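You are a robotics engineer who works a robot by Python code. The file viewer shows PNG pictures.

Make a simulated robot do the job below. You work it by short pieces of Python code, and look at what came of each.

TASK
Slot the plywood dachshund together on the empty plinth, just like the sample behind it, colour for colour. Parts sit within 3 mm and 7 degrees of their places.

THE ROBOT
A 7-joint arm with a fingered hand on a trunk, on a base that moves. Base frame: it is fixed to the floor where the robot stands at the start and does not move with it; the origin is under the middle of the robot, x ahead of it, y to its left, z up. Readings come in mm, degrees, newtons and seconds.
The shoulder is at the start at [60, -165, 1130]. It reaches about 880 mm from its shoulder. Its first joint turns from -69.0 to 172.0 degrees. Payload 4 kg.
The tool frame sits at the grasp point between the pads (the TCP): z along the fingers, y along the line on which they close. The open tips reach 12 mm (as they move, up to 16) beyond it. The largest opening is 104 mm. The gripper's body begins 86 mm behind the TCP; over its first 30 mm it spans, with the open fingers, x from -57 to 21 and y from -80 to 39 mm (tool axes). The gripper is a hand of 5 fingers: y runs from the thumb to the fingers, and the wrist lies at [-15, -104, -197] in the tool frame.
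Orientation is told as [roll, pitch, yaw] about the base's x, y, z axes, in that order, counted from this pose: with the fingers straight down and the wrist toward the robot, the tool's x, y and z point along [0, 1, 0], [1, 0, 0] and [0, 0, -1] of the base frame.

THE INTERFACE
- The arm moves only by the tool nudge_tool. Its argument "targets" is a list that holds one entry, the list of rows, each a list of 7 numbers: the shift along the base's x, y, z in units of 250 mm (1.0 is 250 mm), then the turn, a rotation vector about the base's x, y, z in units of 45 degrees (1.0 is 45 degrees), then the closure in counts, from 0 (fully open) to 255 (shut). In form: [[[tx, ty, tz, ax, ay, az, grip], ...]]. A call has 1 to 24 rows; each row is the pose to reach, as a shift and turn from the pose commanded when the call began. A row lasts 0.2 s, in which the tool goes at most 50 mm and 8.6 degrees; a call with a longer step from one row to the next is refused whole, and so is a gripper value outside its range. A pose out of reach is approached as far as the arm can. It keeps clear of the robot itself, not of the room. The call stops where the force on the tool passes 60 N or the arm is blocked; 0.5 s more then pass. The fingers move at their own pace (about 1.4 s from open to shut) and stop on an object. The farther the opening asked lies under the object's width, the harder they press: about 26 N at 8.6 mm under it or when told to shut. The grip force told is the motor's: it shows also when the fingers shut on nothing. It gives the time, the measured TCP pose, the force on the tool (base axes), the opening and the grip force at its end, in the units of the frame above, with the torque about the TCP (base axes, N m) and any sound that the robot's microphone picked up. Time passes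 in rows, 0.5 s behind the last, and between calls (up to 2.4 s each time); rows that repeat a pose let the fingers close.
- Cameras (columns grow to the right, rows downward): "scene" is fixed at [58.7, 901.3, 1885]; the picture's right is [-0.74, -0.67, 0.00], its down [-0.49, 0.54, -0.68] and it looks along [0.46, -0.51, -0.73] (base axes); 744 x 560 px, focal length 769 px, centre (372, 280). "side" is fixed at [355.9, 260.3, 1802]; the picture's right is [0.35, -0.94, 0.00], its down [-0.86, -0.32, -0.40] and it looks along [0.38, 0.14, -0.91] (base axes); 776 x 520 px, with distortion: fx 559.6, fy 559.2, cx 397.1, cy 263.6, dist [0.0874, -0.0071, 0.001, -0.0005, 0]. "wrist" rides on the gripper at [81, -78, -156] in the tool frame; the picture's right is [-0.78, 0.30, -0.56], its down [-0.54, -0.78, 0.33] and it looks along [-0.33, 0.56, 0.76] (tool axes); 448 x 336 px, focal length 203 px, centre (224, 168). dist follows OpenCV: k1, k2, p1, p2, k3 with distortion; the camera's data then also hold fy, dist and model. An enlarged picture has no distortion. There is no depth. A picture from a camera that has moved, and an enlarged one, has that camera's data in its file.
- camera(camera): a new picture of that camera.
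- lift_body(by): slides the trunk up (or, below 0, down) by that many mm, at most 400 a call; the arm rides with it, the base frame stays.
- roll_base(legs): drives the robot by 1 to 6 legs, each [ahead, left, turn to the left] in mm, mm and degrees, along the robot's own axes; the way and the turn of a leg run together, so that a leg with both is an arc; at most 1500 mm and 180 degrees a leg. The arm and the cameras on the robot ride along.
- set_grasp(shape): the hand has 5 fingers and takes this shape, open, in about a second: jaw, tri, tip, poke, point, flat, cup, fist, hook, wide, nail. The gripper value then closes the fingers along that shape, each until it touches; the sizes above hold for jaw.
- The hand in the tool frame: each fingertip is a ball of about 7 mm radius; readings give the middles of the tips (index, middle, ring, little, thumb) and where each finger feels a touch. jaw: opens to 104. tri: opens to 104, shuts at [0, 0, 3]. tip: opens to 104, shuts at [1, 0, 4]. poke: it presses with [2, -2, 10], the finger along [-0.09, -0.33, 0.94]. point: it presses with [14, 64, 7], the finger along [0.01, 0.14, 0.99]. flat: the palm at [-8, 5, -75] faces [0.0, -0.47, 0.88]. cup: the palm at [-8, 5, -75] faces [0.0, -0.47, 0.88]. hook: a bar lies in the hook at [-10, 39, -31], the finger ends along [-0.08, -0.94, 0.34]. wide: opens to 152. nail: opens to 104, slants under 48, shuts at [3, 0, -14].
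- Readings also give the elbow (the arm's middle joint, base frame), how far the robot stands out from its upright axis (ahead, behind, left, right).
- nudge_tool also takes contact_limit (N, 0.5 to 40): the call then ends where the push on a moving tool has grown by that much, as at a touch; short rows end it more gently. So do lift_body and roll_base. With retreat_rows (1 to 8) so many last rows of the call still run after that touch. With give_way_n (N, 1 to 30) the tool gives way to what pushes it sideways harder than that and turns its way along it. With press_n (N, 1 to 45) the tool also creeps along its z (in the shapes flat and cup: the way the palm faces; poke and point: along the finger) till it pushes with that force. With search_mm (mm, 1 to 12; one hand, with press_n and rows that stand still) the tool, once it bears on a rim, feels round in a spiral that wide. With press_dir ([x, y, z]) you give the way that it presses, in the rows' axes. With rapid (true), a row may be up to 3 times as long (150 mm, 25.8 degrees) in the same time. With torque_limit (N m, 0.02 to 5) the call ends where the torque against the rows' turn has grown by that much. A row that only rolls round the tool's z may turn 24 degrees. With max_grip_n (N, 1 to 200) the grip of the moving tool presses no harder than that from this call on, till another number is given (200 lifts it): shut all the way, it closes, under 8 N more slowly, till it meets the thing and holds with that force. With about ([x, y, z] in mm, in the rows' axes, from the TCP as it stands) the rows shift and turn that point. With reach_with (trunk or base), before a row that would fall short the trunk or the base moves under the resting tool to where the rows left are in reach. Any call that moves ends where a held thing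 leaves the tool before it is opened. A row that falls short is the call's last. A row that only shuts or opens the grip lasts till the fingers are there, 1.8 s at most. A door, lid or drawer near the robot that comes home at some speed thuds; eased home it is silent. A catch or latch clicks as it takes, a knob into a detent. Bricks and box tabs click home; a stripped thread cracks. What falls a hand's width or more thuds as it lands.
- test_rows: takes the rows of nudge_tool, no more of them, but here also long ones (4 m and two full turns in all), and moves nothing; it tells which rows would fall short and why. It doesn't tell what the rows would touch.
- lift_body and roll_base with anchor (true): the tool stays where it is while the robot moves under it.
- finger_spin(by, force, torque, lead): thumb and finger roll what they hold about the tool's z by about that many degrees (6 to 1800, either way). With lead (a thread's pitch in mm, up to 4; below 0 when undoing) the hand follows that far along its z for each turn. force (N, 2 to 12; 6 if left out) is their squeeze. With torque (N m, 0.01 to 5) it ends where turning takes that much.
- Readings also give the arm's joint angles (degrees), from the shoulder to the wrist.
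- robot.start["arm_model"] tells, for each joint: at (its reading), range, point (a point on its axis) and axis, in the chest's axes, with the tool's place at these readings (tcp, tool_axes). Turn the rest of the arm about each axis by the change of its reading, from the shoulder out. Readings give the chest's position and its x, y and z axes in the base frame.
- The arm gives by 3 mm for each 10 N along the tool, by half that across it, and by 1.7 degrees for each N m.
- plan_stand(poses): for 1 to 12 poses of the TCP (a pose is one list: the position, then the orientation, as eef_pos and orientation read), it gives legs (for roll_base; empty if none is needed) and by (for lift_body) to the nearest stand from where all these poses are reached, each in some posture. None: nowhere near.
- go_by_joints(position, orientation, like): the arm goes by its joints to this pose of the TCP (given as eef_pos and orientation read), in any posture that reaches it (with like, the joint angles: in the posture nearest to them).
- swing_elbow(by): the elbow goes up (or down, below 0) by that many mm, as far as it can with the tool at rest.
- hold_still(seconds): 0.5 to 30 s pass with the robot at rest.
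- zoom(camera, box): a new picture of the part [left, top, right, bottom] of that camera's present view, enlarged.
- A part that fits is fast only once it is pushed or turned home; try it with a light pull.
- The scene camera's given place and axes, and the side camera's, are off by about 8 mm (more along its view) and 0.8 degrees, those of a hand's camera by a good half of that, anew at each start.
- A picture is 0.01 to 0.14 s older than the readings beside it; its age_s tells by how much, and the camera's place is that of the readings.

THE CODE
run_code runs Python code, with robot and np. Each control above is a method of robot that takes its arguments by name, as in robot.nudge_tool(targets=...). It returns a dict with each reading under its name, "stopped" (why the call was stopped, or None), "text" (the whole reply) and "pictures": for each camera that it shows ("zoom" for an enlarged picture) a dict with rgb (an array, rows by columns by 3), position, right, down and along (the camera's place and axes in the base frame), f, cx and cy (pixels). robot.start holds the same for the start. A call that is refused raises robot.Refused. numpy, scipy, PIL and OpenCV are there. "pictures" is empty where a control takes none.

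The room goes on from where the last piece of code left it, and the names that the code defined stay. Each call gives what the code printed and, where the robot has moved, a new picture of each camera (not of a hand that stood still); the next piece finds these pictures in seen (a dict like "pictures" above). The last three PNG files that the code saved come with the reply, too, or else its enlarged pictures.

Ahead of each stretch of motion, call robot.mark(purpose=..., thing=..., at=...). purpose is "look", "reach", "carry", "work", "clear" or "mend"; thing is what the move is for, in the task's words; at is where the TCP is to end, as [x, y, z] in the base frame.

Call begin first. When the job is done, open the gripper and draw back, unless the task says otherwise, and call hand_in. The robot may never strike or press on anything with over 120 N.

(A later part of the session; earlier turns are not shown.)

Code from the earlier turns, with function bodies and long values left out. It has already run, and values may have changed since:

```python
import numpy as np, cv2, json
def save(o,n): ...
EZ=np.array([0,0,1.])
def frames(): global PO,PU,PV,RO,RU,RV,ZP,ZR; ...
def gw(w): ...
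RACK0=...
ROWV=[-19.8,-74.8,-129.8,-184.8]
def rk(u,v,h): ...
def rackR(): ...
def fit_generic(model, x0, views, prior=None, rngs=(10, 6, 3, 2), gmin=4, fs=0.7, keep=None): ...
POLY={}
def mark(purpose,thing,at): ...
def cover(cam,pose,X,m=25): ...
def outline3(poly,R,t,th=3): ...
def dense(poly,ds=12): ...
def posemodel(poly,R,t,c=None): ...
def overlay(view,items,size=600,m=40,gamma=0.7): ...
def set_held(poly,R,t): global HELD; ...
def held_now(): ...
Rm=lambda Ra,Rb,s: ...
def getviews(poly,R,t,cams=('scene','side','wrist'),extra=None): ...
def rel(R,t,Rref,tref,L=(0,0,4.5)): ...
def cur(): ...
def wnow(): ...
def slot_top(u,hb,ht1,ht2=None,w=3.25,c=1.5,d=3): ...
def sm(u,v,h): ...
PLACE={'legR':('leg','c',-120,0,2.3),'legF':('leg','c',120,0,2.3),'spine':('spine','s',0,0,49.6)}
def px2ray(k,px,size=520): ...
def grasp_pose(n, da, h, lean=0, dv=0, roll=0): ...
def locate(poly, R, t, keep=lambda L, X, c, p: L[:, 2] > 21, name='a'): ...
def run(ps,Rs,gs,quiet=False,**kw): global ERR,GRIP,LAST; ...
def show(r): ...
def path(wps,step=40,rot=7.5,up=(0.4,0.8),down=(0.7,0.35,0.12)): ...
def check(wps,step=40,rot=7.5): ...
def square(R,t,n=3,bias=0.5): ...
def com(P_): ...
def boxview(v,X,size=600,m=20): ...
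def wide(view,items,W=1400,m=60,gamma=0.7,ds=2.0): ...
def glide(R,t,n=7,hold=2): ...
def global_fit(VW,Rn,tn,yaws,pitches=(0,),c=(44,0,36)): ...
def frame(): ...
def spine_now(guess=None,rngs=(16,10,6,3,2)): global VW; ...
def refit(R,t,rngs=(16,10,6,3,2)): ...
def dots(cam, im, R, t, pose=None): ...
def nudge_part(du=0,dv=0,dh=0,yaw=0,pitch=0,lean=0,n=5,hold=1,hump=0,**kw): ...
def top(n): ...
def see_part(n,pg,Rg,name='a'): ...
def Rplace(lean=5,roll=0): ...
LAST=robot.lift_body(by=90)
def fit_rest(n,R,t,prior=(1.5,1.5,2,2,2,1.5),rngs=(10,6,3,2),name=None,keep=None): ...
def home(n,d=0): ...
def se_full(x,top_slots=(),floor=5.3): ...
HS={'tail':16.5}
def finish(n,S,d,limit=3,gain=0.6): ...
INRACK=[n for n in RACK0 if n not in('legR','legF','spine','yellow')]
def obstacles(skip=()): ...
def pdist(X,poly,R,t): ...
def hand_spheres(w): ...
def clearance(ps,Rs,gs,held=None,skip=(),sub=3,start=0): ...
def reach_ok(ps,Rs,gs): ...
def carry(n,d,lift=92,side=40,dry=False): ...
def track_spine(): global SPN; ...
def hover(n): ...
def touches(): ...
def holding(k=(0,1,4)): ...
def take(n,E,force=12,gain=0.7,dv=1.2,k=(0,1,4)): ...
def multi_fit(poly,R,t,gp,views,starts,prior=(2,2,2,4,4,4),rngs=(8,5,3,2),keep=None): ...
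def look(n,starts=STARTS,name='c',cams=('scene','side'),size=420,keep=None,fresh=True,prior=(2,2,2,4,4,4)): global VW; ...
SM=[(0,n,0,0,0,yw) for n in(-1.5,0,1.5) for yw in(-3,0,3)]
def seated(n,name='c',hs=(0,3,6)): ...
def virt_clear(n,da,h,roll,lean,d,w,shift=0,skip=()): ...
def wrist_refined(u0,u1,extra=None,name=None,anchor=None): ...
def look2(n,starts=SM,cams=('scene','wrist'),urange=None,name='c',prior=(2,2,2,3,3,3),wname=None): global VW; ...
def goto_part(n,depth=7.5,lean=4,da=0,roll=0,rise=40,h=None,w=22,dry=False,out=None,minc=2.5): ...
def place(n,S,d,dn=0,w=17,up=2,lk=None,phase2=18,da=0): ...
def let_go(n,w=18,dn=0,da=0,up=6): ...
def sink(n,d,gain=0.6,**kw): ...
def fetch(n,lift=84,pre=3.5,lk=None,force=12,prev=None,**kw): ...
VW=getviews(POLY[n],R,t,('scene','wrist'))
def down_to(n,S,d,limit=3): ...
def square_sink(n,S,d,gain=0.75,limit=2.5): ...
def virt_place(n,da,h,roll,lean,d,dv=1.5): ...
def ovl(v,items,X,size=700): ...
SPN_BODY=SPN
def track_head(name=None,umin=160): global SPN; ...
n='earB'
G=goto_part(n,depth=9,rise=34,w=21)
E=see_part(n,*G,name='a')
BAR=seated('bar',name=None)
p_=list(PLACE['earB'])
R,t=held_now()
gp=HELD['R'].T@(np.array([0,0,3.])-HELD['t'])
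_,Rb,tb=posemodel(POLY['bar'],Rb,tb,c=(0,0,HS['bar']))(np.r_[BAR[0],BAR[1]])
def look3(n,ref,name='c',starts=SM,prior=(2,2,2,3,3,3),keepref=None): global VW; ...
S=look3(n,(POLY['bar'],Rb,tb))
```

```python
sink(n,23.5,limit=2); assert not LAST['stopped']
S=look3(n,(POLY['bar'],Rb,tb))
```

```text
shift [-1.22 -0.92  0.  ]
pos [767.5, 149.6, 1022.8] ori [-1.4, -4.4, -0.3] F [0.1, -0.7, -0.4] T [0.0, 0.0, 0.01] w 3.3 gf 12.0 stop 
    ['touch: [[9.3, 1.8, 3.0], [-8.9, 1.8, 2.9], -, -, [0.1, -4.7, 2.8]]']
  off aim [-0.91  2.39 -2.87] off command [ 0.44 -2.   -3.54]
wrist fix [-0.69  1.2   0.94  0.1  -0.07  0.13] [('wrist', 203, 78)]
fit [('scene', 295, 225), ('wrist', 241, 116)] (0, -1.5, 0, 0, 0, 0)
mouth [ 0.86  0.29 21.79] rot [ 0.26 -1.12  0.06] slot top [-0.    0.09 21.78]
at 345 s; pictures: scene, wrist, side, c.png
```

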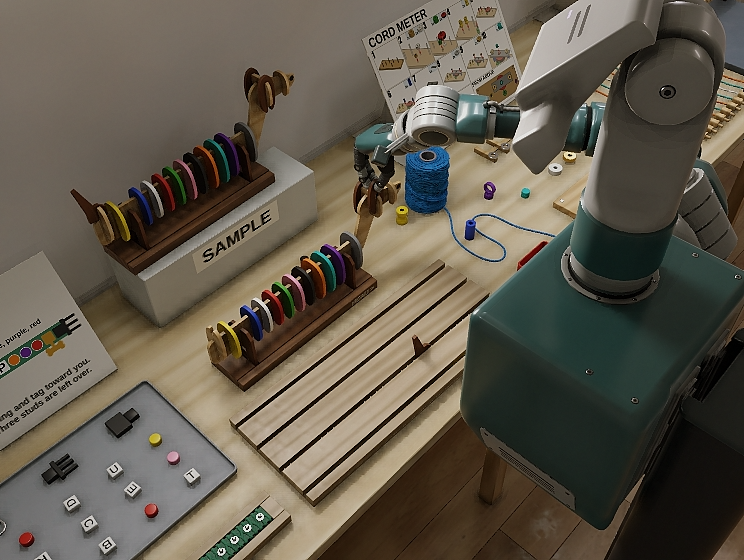

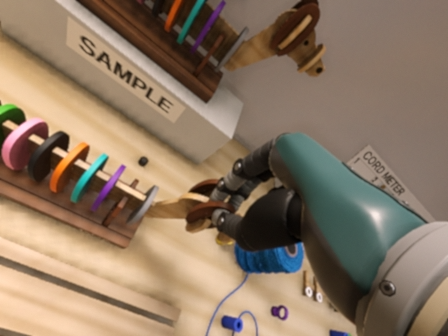

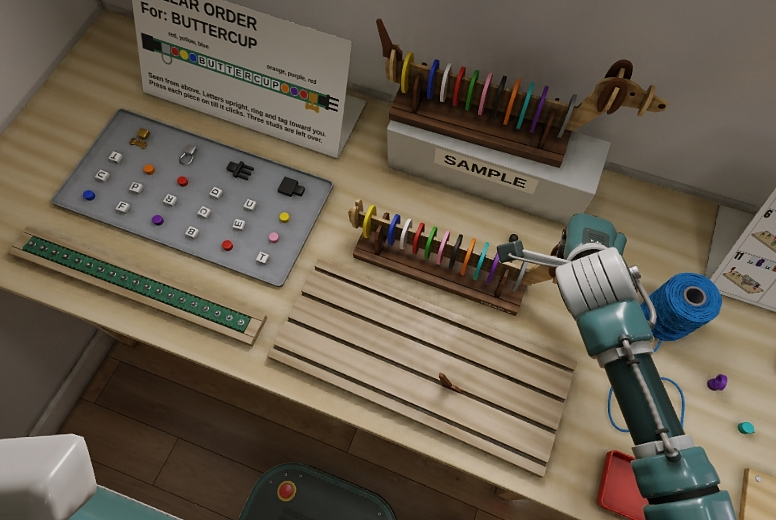

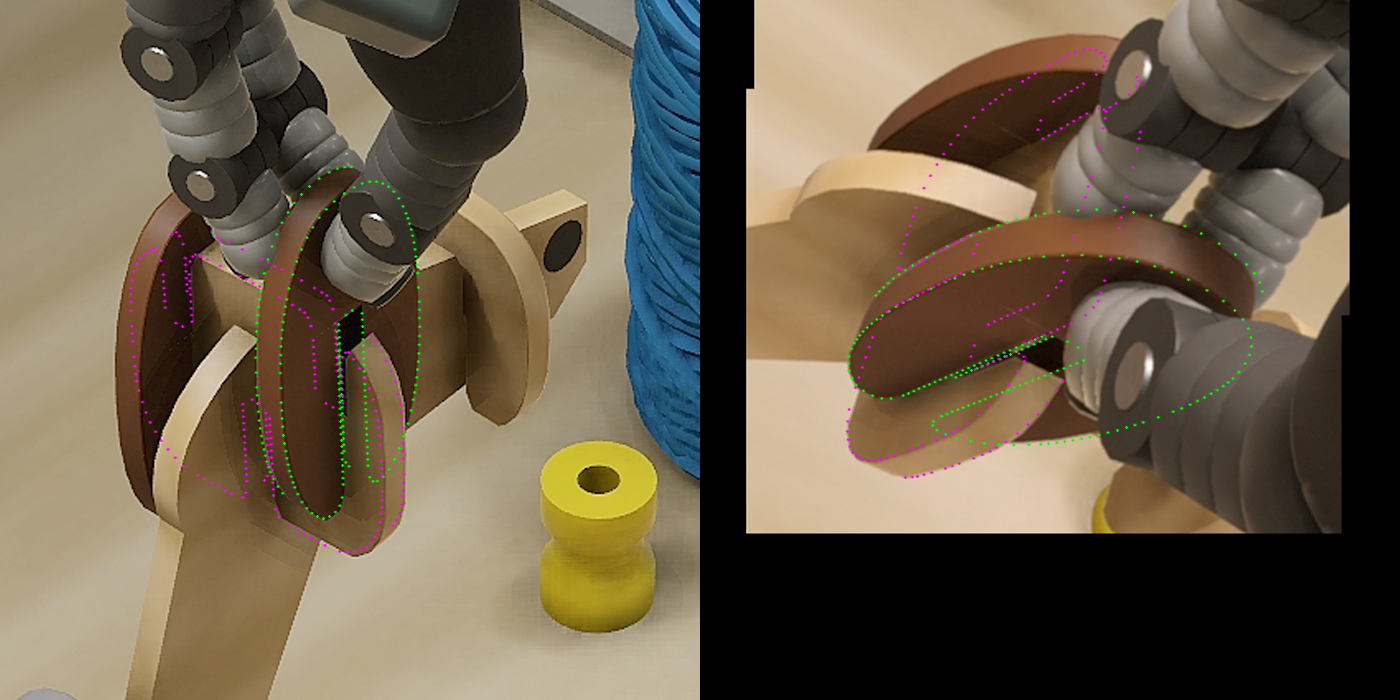

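```python
finish(n,S,10,limit=2); assert not LAST['stopped'] and LAST['force'][2]<2.5
let_go(n,w=18,dn=0,up=7)
print(np.round(POLY['hip'],1).tolist(),PLACE['hip'],HS['hip'])
```

```text
shift 0 down 11.780000000000001
pos [768.3, 150.7, 1012.4] ori [-1.4, -4.5, -0.3] F [0.5, 0.1, -0.2] T [0.04, -0.03, -0.01] w 3.3 gf 13.0 stop 
    ['touch: [[8.8, 1.6, 2.7], [-9.6, 2.4, 2.7], -, -, [-0.3, -3.9, 3.2]]']
  off aim [ 0.69 -0.4   3.06] off command [ 1.13 -2.4  -0.47]
pos [767.0, 151.7, 1018.1] ori [-1.4, -4.5, -0.3] F [-0.5, 0.1, -0.9] T [0.02, 0.0, 0.03] w 18.8 gf 0.2 stop 
  off aim [-1.24 -1.09  0.29] off command [-0.11 -3.49 -0.19]
[[8.3, 14.9, 3.9], [-8.4, 16.2, 5.4], [-24.9, -7.2, -57.0], [-36.1, -8.2, -62.1], [0.3, -17.3, 3.0]]
[[8.6, 5.3], [10.4, 6.4], [12.1, 7.9], [13.5, 9.6], [14.9, 11.6], [16.0, 13.8], [17.1, 16.4], [17.9, 19.2], [18.6, 22.3], [19.2, 25.7], [19.6, 29.5], [19.9, 33.9], [19.9, 39.8], [19.9, 46.5], [19.6, 50.9], [19.3, 54.8], [18.7, 58.3], [18.0, 61.4], [17.1, 64.3], [16.1, 66.8], [15.0, 69.1], [13.7, 71.1], [12.2, 72.9], [10.6, 74.3], [8.8, 75.5], [6.9, 76.4], [4.8, 76.9], [3.2, 73.9], [3.2, 64.5], [-3.2, 64.5], [-3.2, 73.9], [-4.8, 76.9], [-6.9, 76.4], [-8.8, 75.5], [-10.6, 74.3], [-12.2, 72.9], [-13.7, 71.1], [-15.0, 69.1], [-16.1, 66.8], [-17.1, 64.3], [-18.0, 61.4], [-18.7, 58.3], [-19.3, 54.8], [-19.6, 50.9], [-19.9, 46.5], [-19.9, 39.8], [-19.9, 33.9], [-19.6, 29.5], [-19.2, 25.7], [-18.6, 22.3], [-17.9, 19.2], [-17.1, 16.4], [-16.0, 13.8], [-14.9, 11.6], [-13.5, 9.6], [-12.1, 7.9], [-10.4, 6.4], [-8.6, 5.3], [-4.8, 5.3], [-3.2, 8.3], [-3.2, 33.6], [3.2, 33.6], [3.2, 8.3], [4.8, 5.3]] ('hip', 'c', -168, 0, np.float64(58.6964485569839)) 33.60355144301611
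at 348 s; pictures: scene, wrist, side
```

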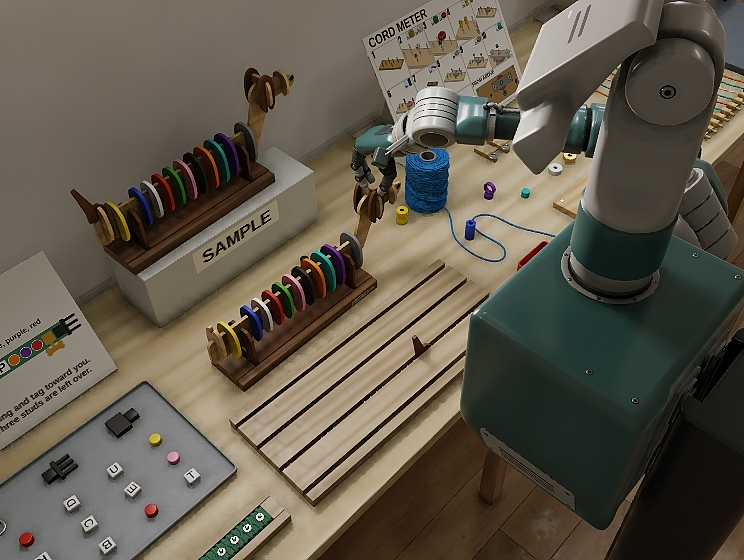

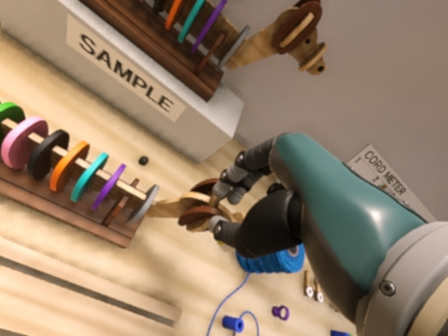

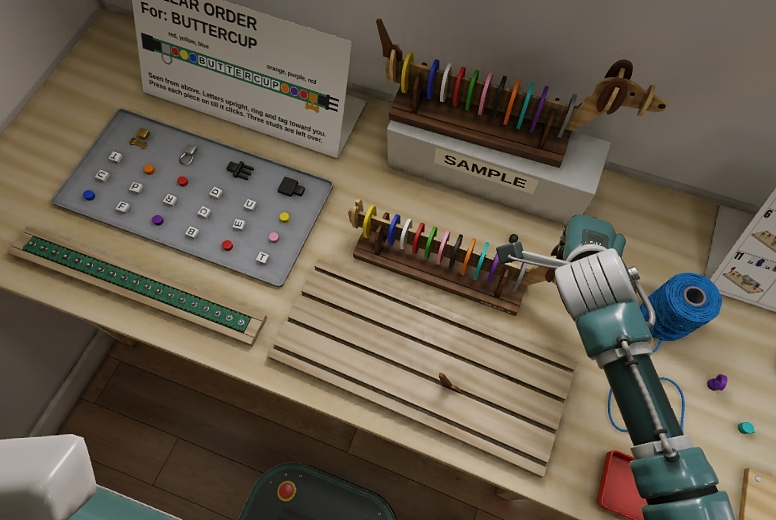

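```python
n='tail'; u0,row=RACK0[n]; Rt0,tt0=rackR(),rk(u0,ROWV[row],0)
vs=getviews(POLY[n],Rt0,tt0,('scene','side')); md=posemodel(POLY[n],Rt0,tt0,c=(-12,0,42))
x,info,sd=fit_generic(md,np.zeros(6),vs,prior=np.array([2,1,1,1,1,.5]),keep=lambda L,X,c,p:L[:,2]>22); print(x,info)
save(np.hstack([overlay(v,[(POLY[n],*md(x)[1:])],500) for v in vs]),'a')
pg,Rg=grasp_pose(n,-14.0,43,lean=4,dv=1.0); p0,Rh0=cur(); ph=np.r_[pg[:2],rk(0,0,125)[2]]+8*RV
wps=[(p0+16*EZ,Rh0,None),(np.r_[(0.75*p0+0.25*ph)[:2],p0[2]+24],Rm(Rh0,Rg,0.25),gw(34)),(np.r_[(0.2*p0+0.8*ph)[:2],ph[2]+34],Rm(Rh0,Rg,0.9),gw(85)),(ph,Rg,0)]
ps,Rs,gs=path(wps,step=42,up=(0.25,0.6),down=(0.7,0.4,0.15)); reach_ok(ps,Rs,gs); c=clearance(ps,Rs,gs,start=1); print(len(ps),gs); assert c>6
mark('reach','tail',pg); run(ps,Rs,gs)
LAST=robot.set_grasp(shape='tip'); SHAPE='tip'; GRIP=0; show(LAST); print(LAST['fingertips'])
track_head(); seated('bar',name=None); seated('earA',name=None,hs=(0,4)); seated('earB',name='b',hs=(0,4,8))
```

```text
[ 0.05 -0.04  0.11 -0.14 -0.1  -0.04] [('scene', 193, 155), ('side', 189, 129)]
clearance [(('hand', 'earB'), (18.6, 1)), (('hand', 'earA'), (24.8, 1)), (('hand', 'bar'), (24.9, 1)), (('hand', 'spine'), (34.6, 1))]
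10 [211. 200. 172. 138. 105.  74.  42.  18.   5.   0.]
pos [577.0, 260.3, 923.1] ori [-0.1, -3.7, -2.7] F [0.7, 0.6, 0.8] T [0.0, -0.02, 0.02] w 96.5 gf 0.0 stop 
  off aim [ 0.44  1.69 -1.07] off command [ 0.32 -1.8  -1.26]
pos [577.2, 260.2, 923.3] ori [-0.1, -3.7, -2.7] F [-0.4, 0.1, 0.7] T [0.04, 0.0, -0.01] w 93.6 gf 0.0 stop 
[[1.3, 58.2, 1.9], [-9.4, -3.3, -43.0], [-24.5, -7.6, -56.3], [-36.2, -8.0, -61.5], [0.6, -59.9, 1.6]]
head [ 0.04 -0.07  0.05  0.11  0.04  0.06] [('scene', 312, 249), ('side', 321, 272)]
bar seated off [-0.13 -0.2  -0.61] [0.52 0.31 2.81] [('scene', 217, 139), ('side', 214, 160)]
earA seated off [-0.28 -0.04 -0.88] [-0.21  0.79  1.91] [('scene', 259, 196), ('side', 240, 172)]
earB seated off [ 0.73  0.12 -1.15] [ 0.25  0.42 -0.38] [('scene', 321, 273), ('side', 235, 228)]
at 352 s; pictures: scene, wrist, side, a.png, b.png
```

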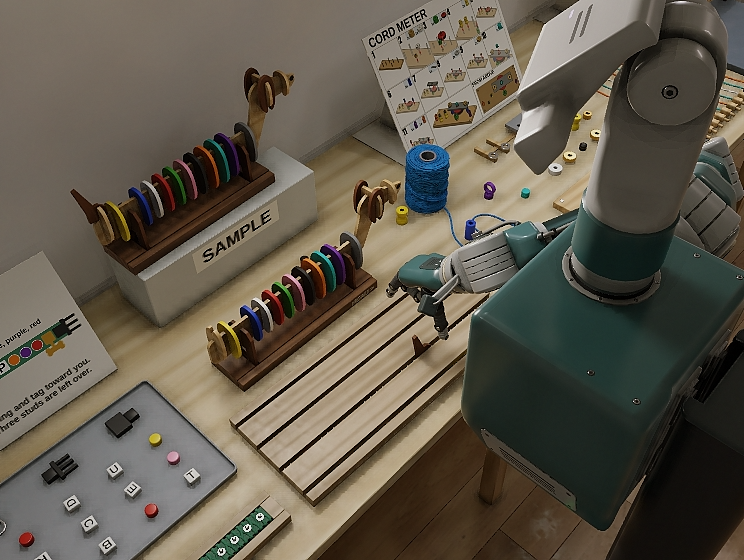

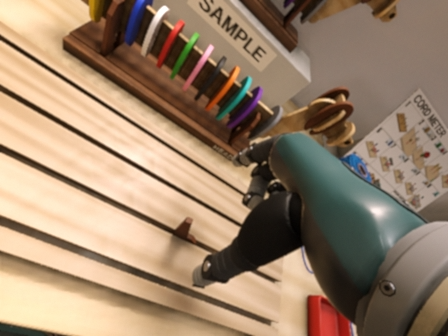

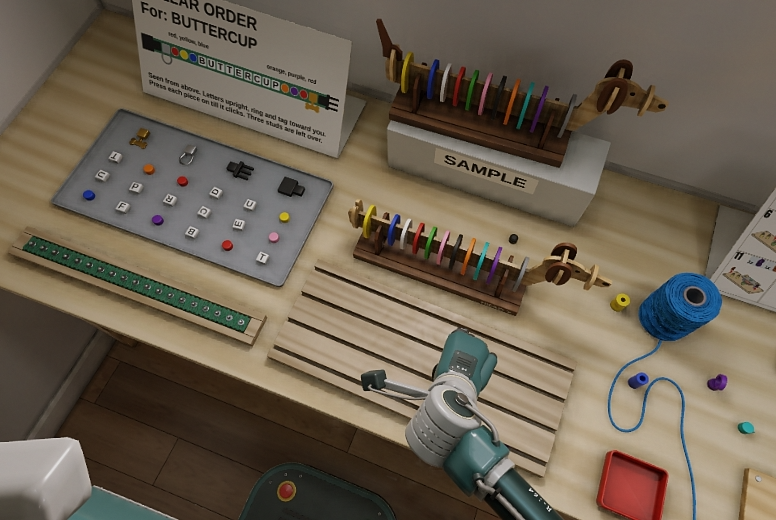

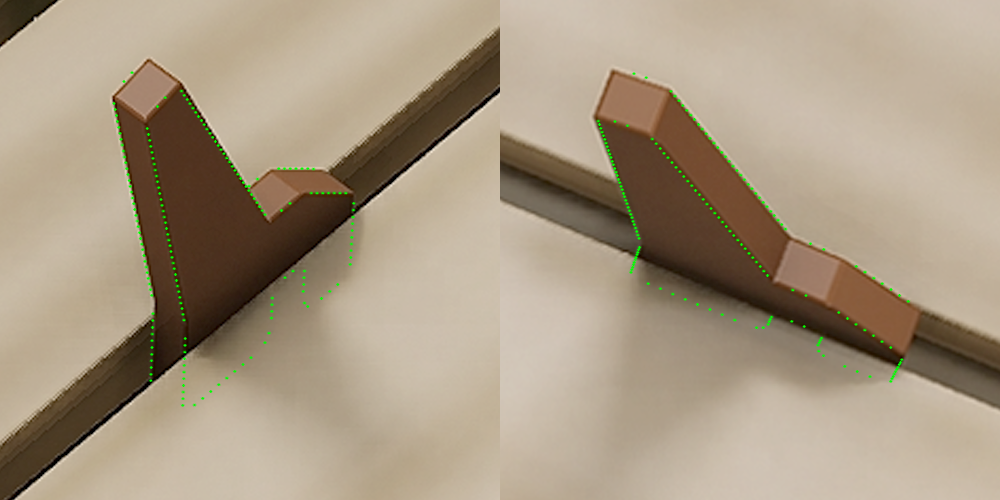

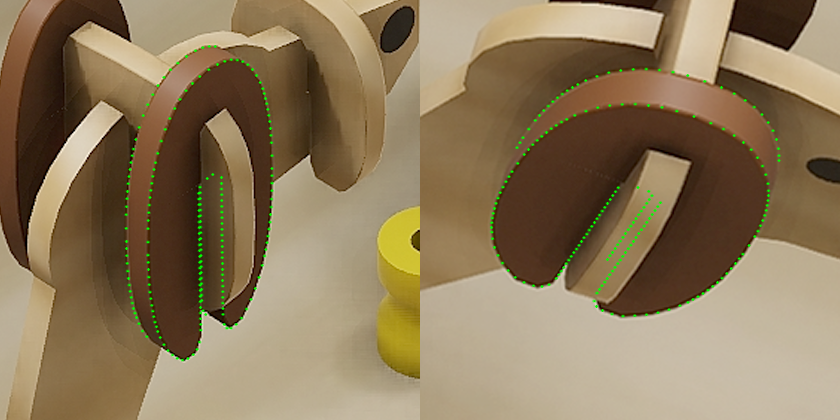

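```python
SPN=SPN_BODY; track_spine(); HIP=seated('hip',name='b')
n='tail'; pg,Rg=grasp_pose(n,-13.7,43,lean=4,dv=1.0); p0,Rh0=cur()
wps=[(np.r_[pg[:2],pg[2]+45],Rg,gw(50)),(pg+14*EZ,Rg,gw(22)),(pg+0.5*EZ,Rg,gw(22))]
ps,Rs,gs=path(wps,step=20,up=(0.4,0.8),down=(0.7,0.45,0.25,0.1)); reach_ok(ps,Rs,gs); c=clearance(ps,Rs,gs); print(len(ps),gs); assert c>3
mark('reach','tail',pg); run(ps,Rs,gs); print(LAST['fingertips'])
G=(pg-1.0*RV,Rg); E=see_part(n,*G,name='a')
```

```text
spine rest [-0.29  0.05 -0.    0.   -0.02  0.  ] [('scene', 1190, 850), ('side', 1380, 853)]
spine now [array([-0.53,  0.57, -0.41]), array([-0.53,  0.32,  0.3 ])]
hip seated off [-0.18  0.36  0.13] [0.37 0.63 0.72] [('scene', 233, 199), ('side', 259, 233)]
clearance [(('hand', 'tail'), (7.0, 4)), (('hand', 'spine'), (144.5, 0))]
8 [ 30.  84. 139. 187. 201. 201. 201. 201.]
pos [566.7, 259.3, 845.9] ori [-0.1, -4.4, -2.7] F [0.4, 0.6, 0.4] T [0.0, -0.02, 0.02] w 23.0 gf 0.1 stop 
  off aim [ 0.23 -1.13 -0.47] off command [ 0.55 -2.93 -1.73]
[[0.9, 17.4, 3.8], [-7.5, -4.0, -46.7], [-24.5, -7.6, -56.3], [-37.1, -7.9, -62.5], [-0.5, -19.0, 3.1]]
seen off [0.14 0.42 0.91] [('wrist', 189, 109)] hand off the grasp (u,v,h) [ 0.98  0.87 -0.88]
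at 354 s; pictures: scene, wrist, side, b.png, a.png
```

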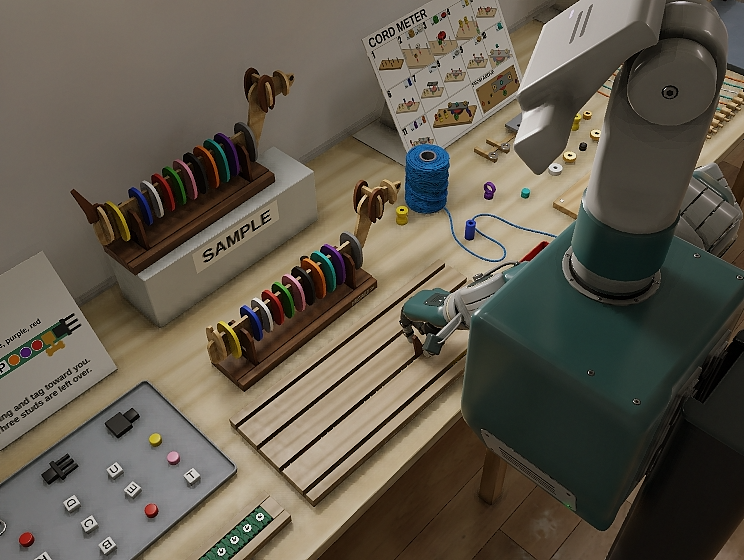

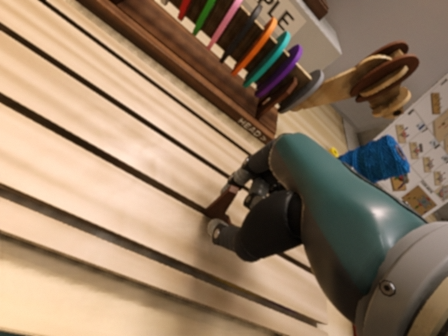

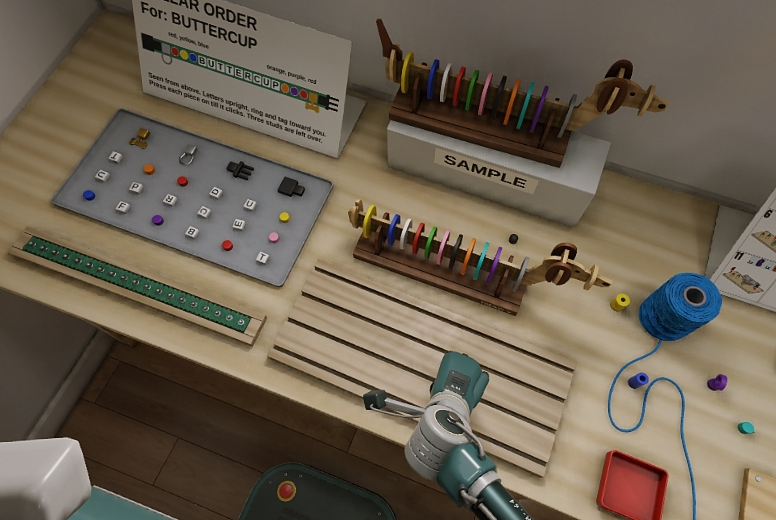

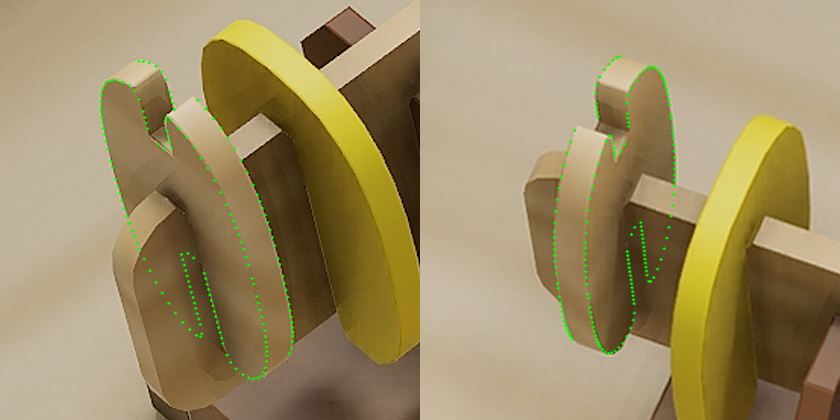

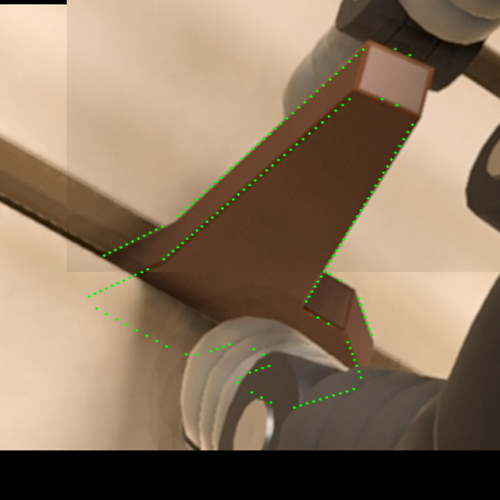

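```python
p0,Rh0=cur(); p1=p0-1.4*RU
run([p1,p1],[Rh0,Rh0],[gw(15),255],max_grip_n=10)
set_held(POLY[n],E[1],E[2]); INRACK.remove(n)
print(LAST['fingertips'],'grip point on part',HELD['R'].T@(np.array([0,0,3.])-HELD['t']),holding((0,4)))
R,t=held_now(); VW=getviews(POLY[n],R,t,('scene','wrist')); save(np.hstack([overlay(v,[(POLY[n],R,t)],560) for v in VW]),'c')
carry(n,31,lift=60,dry=True)
```

```text
pos [567.1, 259.6, 845.7] ori [-0.1, -4.4, -2.7] F [0.8, 0.4, 0.9] T [-0.01, 0.0, 0.0] w 1.1 gf 10.9 stop 
    ['touch: [[2.0, 1.2, 3.4], -, -, -, [-0.6, -4.9, 3.2]]']
  off aim [-1.1   0.27  0.31] off command [-0.55 -2.66 -1.42]
[[2.1, 5.0, 4.1], [-8.5, -4.0, -48.7], [-24.5, -5.4, -57.2], [-36.1, -7.0, -64.4], [-0.3, -10.1, 3.2]] grip point on part [-14.36  -0.25  42.42] True
clearance [(('part', 'hip'), (7.0, 14)), (('part', 'yellow'), (20.4, 14)), (('part', 'spine'), (31.9, 14)), (('hand', 'hip'), (36.5, 14))]
15 rows
at 355 s; pictures: scene, wrist, side, c.png
```

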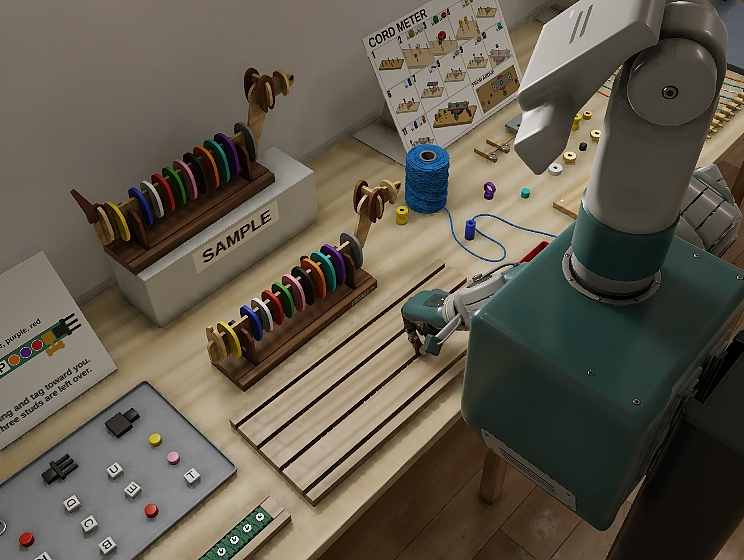

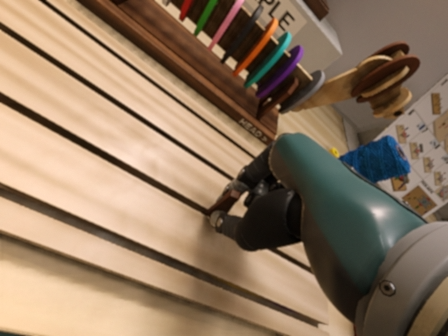

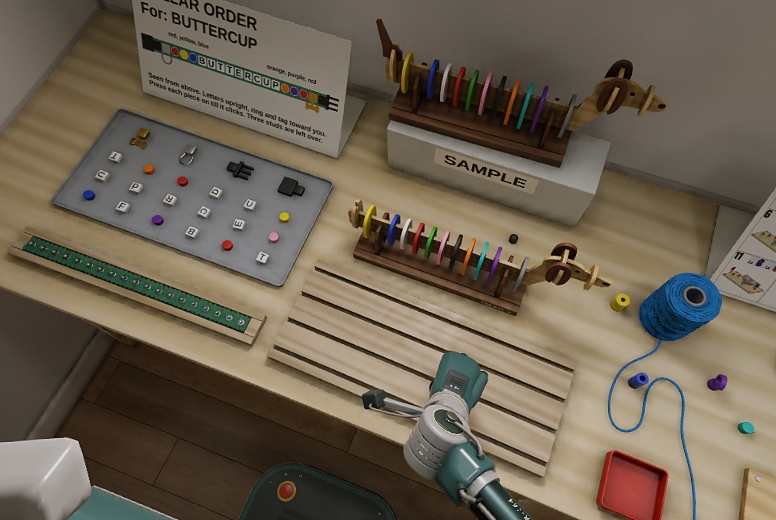

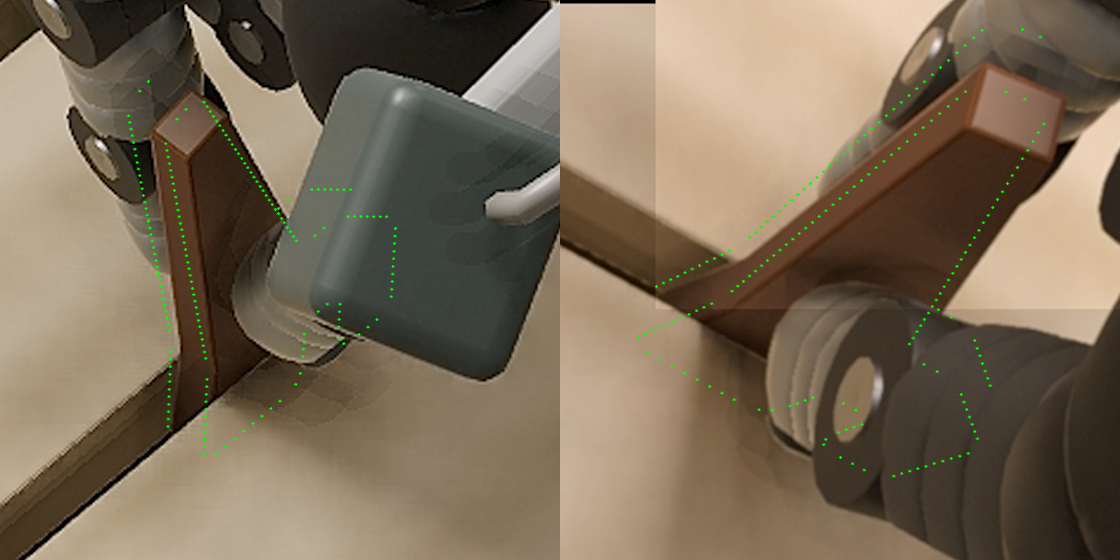

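```python
R,t=held_now(); gp=HELD['R'].T@(np.array([0,0,3.])-HELD['t']); gp[1]=0
set_held(POLY[n],*posemodel(POLY[n],R,t,c=gp)([0,-2,0,0,0,6])[1:])
carry(n,33,lift=60); print(holding((0,4)))
ST=[(0,dv,0,rx,ry,yw) for dv in(-1.5,1.5) for rx in (-3,3) for ry in(-5,0,5) for yw in (-5,0,5)]
S=look(n,starts=ST,size=520)
```

```text
clearance [(('part', 'hip'), (8.9, 14)), (('part', 'yellow'), (22.2, 14)), (('part', 'spine'), (33.9, 14)), (('hand', 'hip'), (38.5, 14))]
15 rows
pos [792.3, 525.3, 985.1] ori [-0.4, -4.7, -7.2] F [0.8, -0.5, -0.3] T [0.0, 0.03, -0.02] w 1.2 gf 10.5 stop 
    ['touch: [[1.6, -0.1, 3.5], -, -, -, [1.7, -4.8, 2.9]]']
  off aim [0.23 0.96 0.1 ] off command [-0.32 -1.7  -1.32]
[[2.6, 5.1, 4.3], [-9.1, -1.9, -58.6], [-24.9, -4.7, -65.4], [-37.0, -5.4, -71.6], [1.1, -9.5, 2.0]]
True
fit [('scene', 265, 204), ('side', 225, 109)] (0, -1.5, 0, -3, 0, 5)
mouth [ 0.23 -0.66 34.45] rot [-0.22 -1.09  2.66] slot top [ 0.01 -0.62 34.44]
at 359 s; pictures: scene, wrist, side, c.png
```

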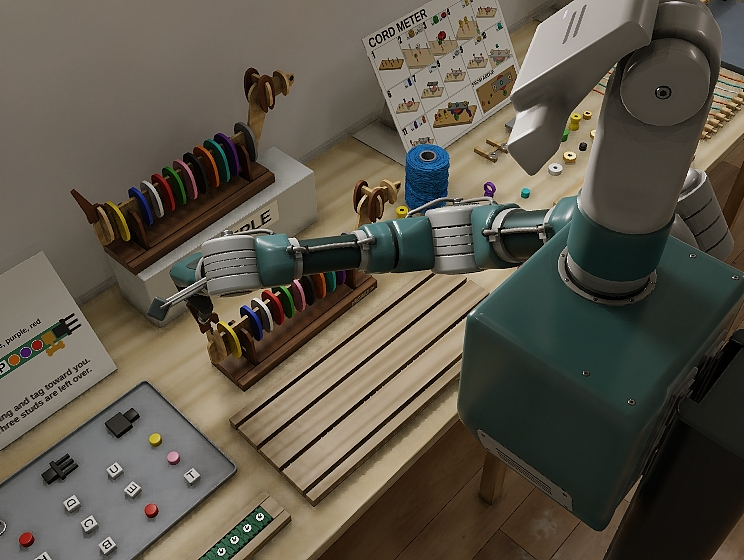

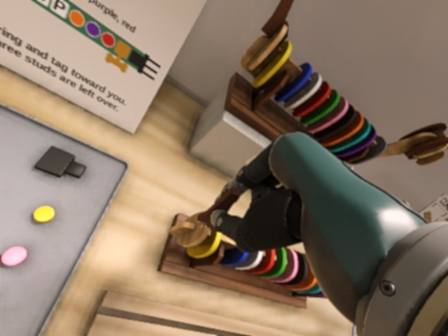

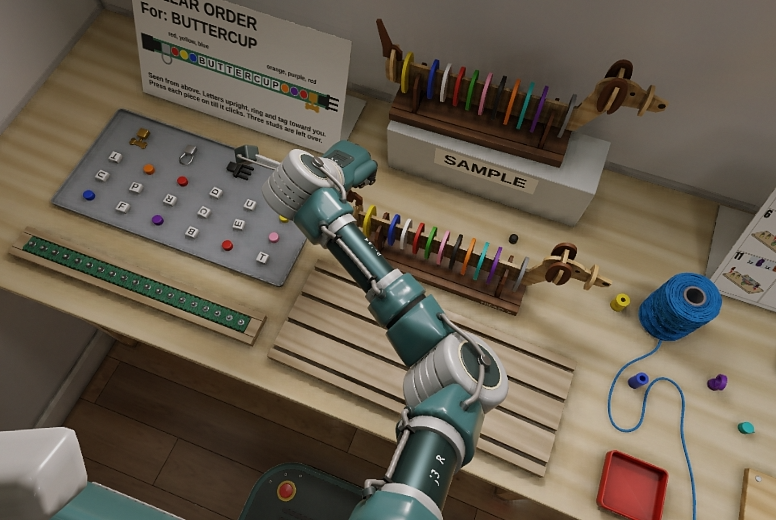

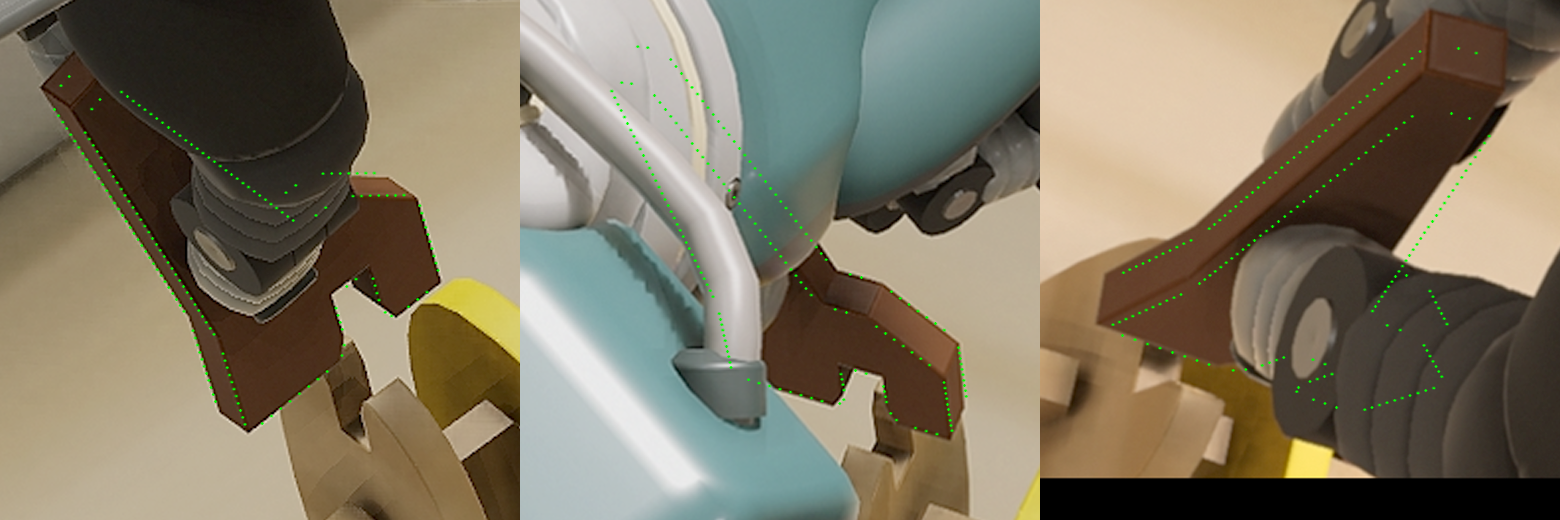

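```python
Rh_,th_=home('hip'); _,Rh_,th_=posemodel(POLY['hip'],Rh_,th_,c=(0,0,HS['hip']))(np.r_[HIP[0],HIP[1]])
def tail_views():
    R,t=held_now(); wp=wnow(); pr=POLY['hip']
    X=np.vstack(list(outline3(dense(POLY['tail']),R,t))+list(outline3(dense(pr[pr[:,1]>40]),Rh_,th_)))
    im=cover('wrist',wp,X,m=35)
    return getviews(POLY['tail'],R,t,['scene','side'],extra=X)+[(im,'wrist',wp)]
VW=tail_views()
def keepT(L,X,c,p):
    a,h=L[:,0],L[:,2]
    if c=='side': return (a>-9)&(h<34)
    if c=='scene': return ~((a>-19)&(a<0)&(h>28))&~((a>-24)&(a<-5)&(h>45)&(h<72)&(a>-4.7-(h-32.7)*0.422-2))
    return (a<-17)|((h>50))
R,t=held_now(); best=None
for s in ST:
    _,R1,t1=posemodel(POLY[n],R,t,c=gp)(np.array(s,float)*0.5); md=posemodel(POLY[n],R1,t1,c=gp)
    x,info,sd=fit_generic(md,np.zeros(6),VW[:2],prior=np.array([2,2,2,4,4,4]),rngs=(8,5,3,2),keep=keepT,gmin=3)
    sc=sum(i[2] for i in info)
    if best is None or sc>best[0]: best=(sc,md(x)[1:],info,sd)
Rf,tf=best[1]; print(best[2],best[3],rel(Rf,tf,*home(n),L=(0,0,5.3)))
P0=POLY['tail'].copy()
def mdl(x):
    P=P0.copy(); P[1:7,0]+=x[6]; P[3:5,1]+=x[7]; P[[0,1,6,7],1]+=x[8]; P[[2,5],1]+=x[8]; P[11:13,1]+=x[9]; P[11:13,0]-=0.3*x[9]; P[7:9,0]+=x[10]
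    return posemodel(P,Rf,tf,c=gp)(x[:6])
x,info,sd=fit_generic(mdl,np.zeros(11),VW[:2],prior=np.array([1,1,1,2,2,2,2,2,1,2,1]),rngs=(6,4,3,2),keep=keepT,gmin=3); print(x,info,sd)
P,R2,t2=mdl(x); print(rel(R2,t2,*home(n),L=(x[6],0,5.3)))
save(np.hstack([overlay(v,[(P,R2,t2),(POLY['hip'],Rh_,th_)],560,m=70) for v in VW]),'c')
```

```text
[('scene', 234, 202), ('side', 97, 74)] [0.09 0.19 0.24 0.28 0.13 0.4 ] (array([ 0.18, -0.97, 34.6 ]), array([-1.82, -0.68,  2.11]))
[ 0.16  0.05 -0.57  0.04  0.09 -0.01 -0.11  0.62  0.52  0.89 -0.17] [('scene', 233, 209), ('side', 95, 79)] [0.14 0.36 0.3  0.69 0.19 0.5  0.19 0.49 0.41 0.83 0.18]
(array([ 0.28, -0.91, 34.01]), array([-1.78, -0.59,  2.1 ]))
at 359 s; pictures: c.png
```

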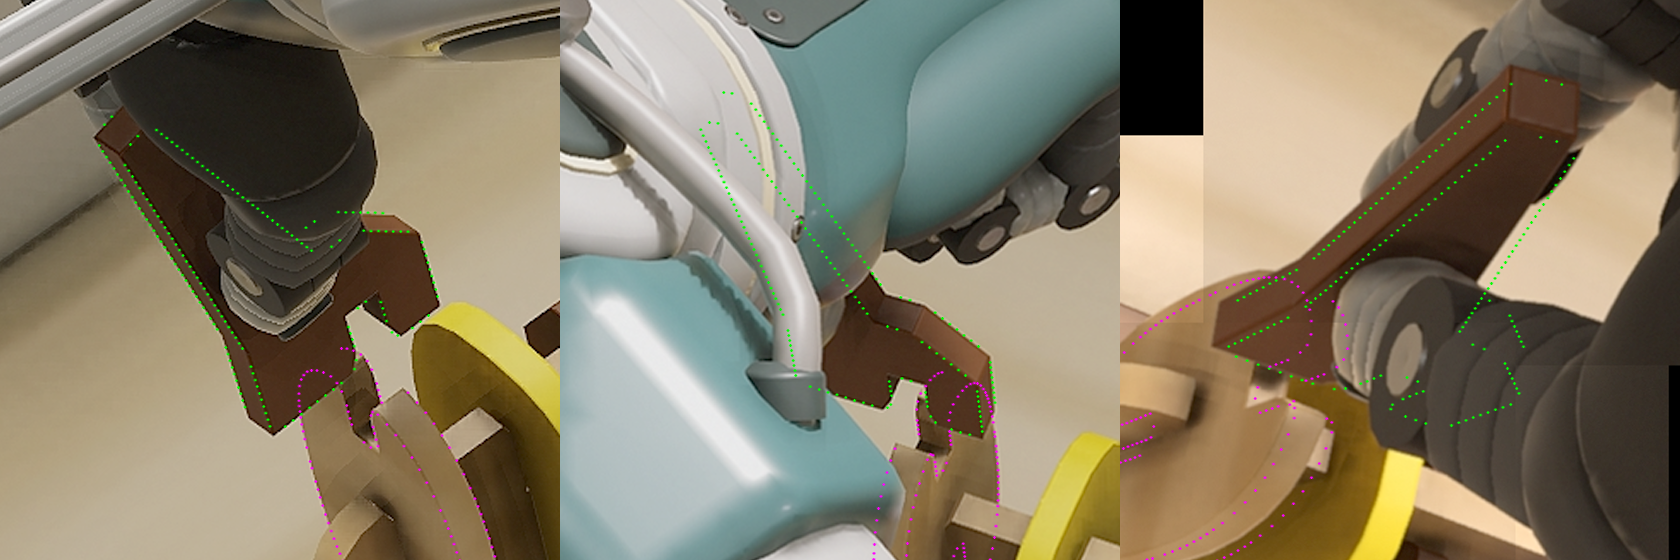

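```python
set_held(POLY[n],Rf,tf)
sink(n,16,limit=2,gain=0.6); assert not LAST['stopped']
def look_tail():
    global VW
    VW=tail_views(); R,t=held_now(); best=None
    for s in ST:
        _,R1,t1=posemodel(POLY['tail'],R,t,c=gp)(np.array(s,float)*0.5); md=posemodel(POLY['tail'],R1,t1,c=gp)
        x,info,sd=fit_generic(md,np.zeros(6),VW[:2],prior=np.array([2,2,2,3,3,3]),rngs=(8,5,3,2),keep=keepT,gmin=3)
        sc=sum(i[2] for i in info)
        if best is None or sc>best[0]: best=(sc,md(x)[1:],info,sd)
    Rf,tf=best[1]; set_held(POLY['tail'],Rf,tf); m,rot=rel(Rf,tf,*home('tail'),L=(0,0,5.3)); s=rel(Rf,tf,*home('tail'),L=(0,0,16.5))[0]; print(best[2],'mouth',m,'rot',rot,'top',s)
    save(np.hstack([overlay(v,[(POLY['tail'],Rf,tf),(POLY['hip'],Rh_,th_)],560,m=70) for v in VW]),'c'); return dict(R=Rf,t=tf,mouth=m,rot=rot,top=s)
S=look_tail()
```

```text
shift [ 0.26  0.26 -0.  ]
pos [791.8, 526.5, 970.6] ori [0.5, -6.4, -8.9] F [-0.5, 0.6, -0.5] T [-0.01, -0.03, 0.0] w 1.6 gf 9.9 stop stopped in row 8: the force on the tool changed by as much as was aske
    ['touch: [[3.0, 1.1, 4.3], -, -, -, [2.8, -5.0, 3.1]]']
  off aim [0.38 1.25 6.17] off command [0. 0. 0.]
Traceback (most recent call last):
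  File "code140", line 2, in <module>
    sink(n,16,limit=2,gain=0.6); assert not LAST['stopped']
                                        ^^^^^^^^^^^^^^^^^^^
AssertionError
at 361 s; pictures: scene, wrist, side
```

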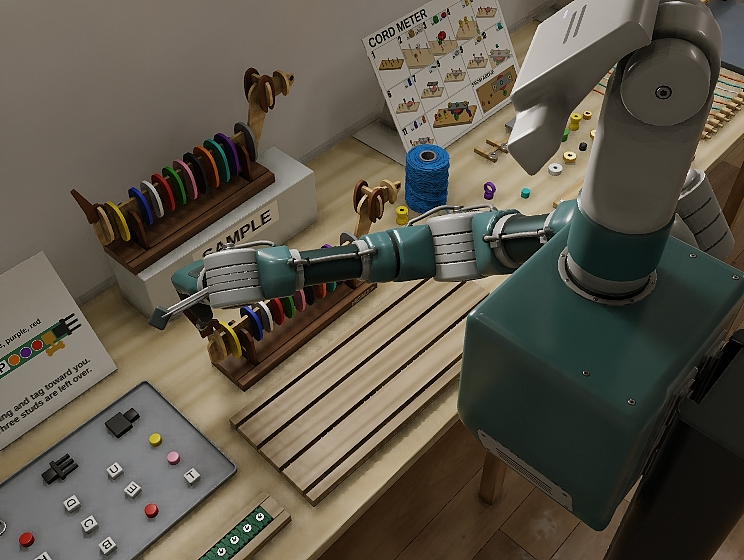

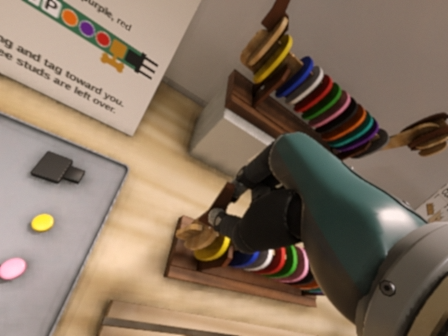

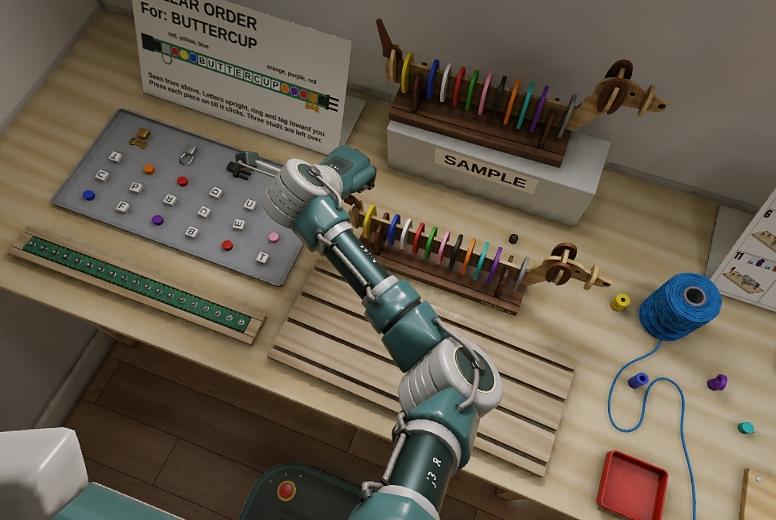

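```python
def look_tail(starts=None):
    global VW
    VW=tail_views(); R,t=held_now(); best=None
    for s in (starts or ST):
        _,R1,t1=posemodel(POLY['tail'],R,t,c=gp)(np.array(s,float)); md=posemodel(POLY['tail'],R1,t1,c=gp)
        x,info,sd=fit_generic(md,np.zeros(6),VW[:2],prior=np.array([2,2,2,3,3,3]),rngs=(8,5,3,2),keep=keepT,gmin=3)
        sc=sum(i[2] for i in info)
        if best is None or sc>best[0]: best=(sc,md(x)[1:],info,sd)
    Rf,tf=best[1]; set_held(POLY['tail'],Rf,tf); m,rot=rel(Rf,tf,*home('tail'),L=(0,0,5.3)); s=rel(Rf,tf,*home('tail'),L=(0,0,16.5))[0]; print(best[2],'mouth',m,'rot',rot,'top',s)
    save(np.hstack([overlay(v,[(POLY['tail'],Rf,tf),(POLY['hip'],Rh_,th_)],560,m=70) for v in VW]),'c'); return dict(R=Rf,t=tf,mouth=m,rot=rot,top=s)
print(LAST['fingertips'])
S=look_tail()
save(np.hstack([overlay(v,[(POLY['tail'],S['R'],S['t'])][:1],800,m=10) for v in VW[:2]]),'b')
```

```text
[[3.2, 4.0, 3.9], [-9.1, -1.9, -58.6], [-24.9, -4.7, -65.4], [-37.0, -5.4, -71.6], [3.6, -9.7, 2.3]]
[('scene', 146, 86), ('side', 97, 85)] mouth [-1.73 -2.66 22.86] rot [-0.4  -2.25 -9.1 ] top [-2.17 -2.54 22.85]
at 361 s; pictures: c.png, b.png
```

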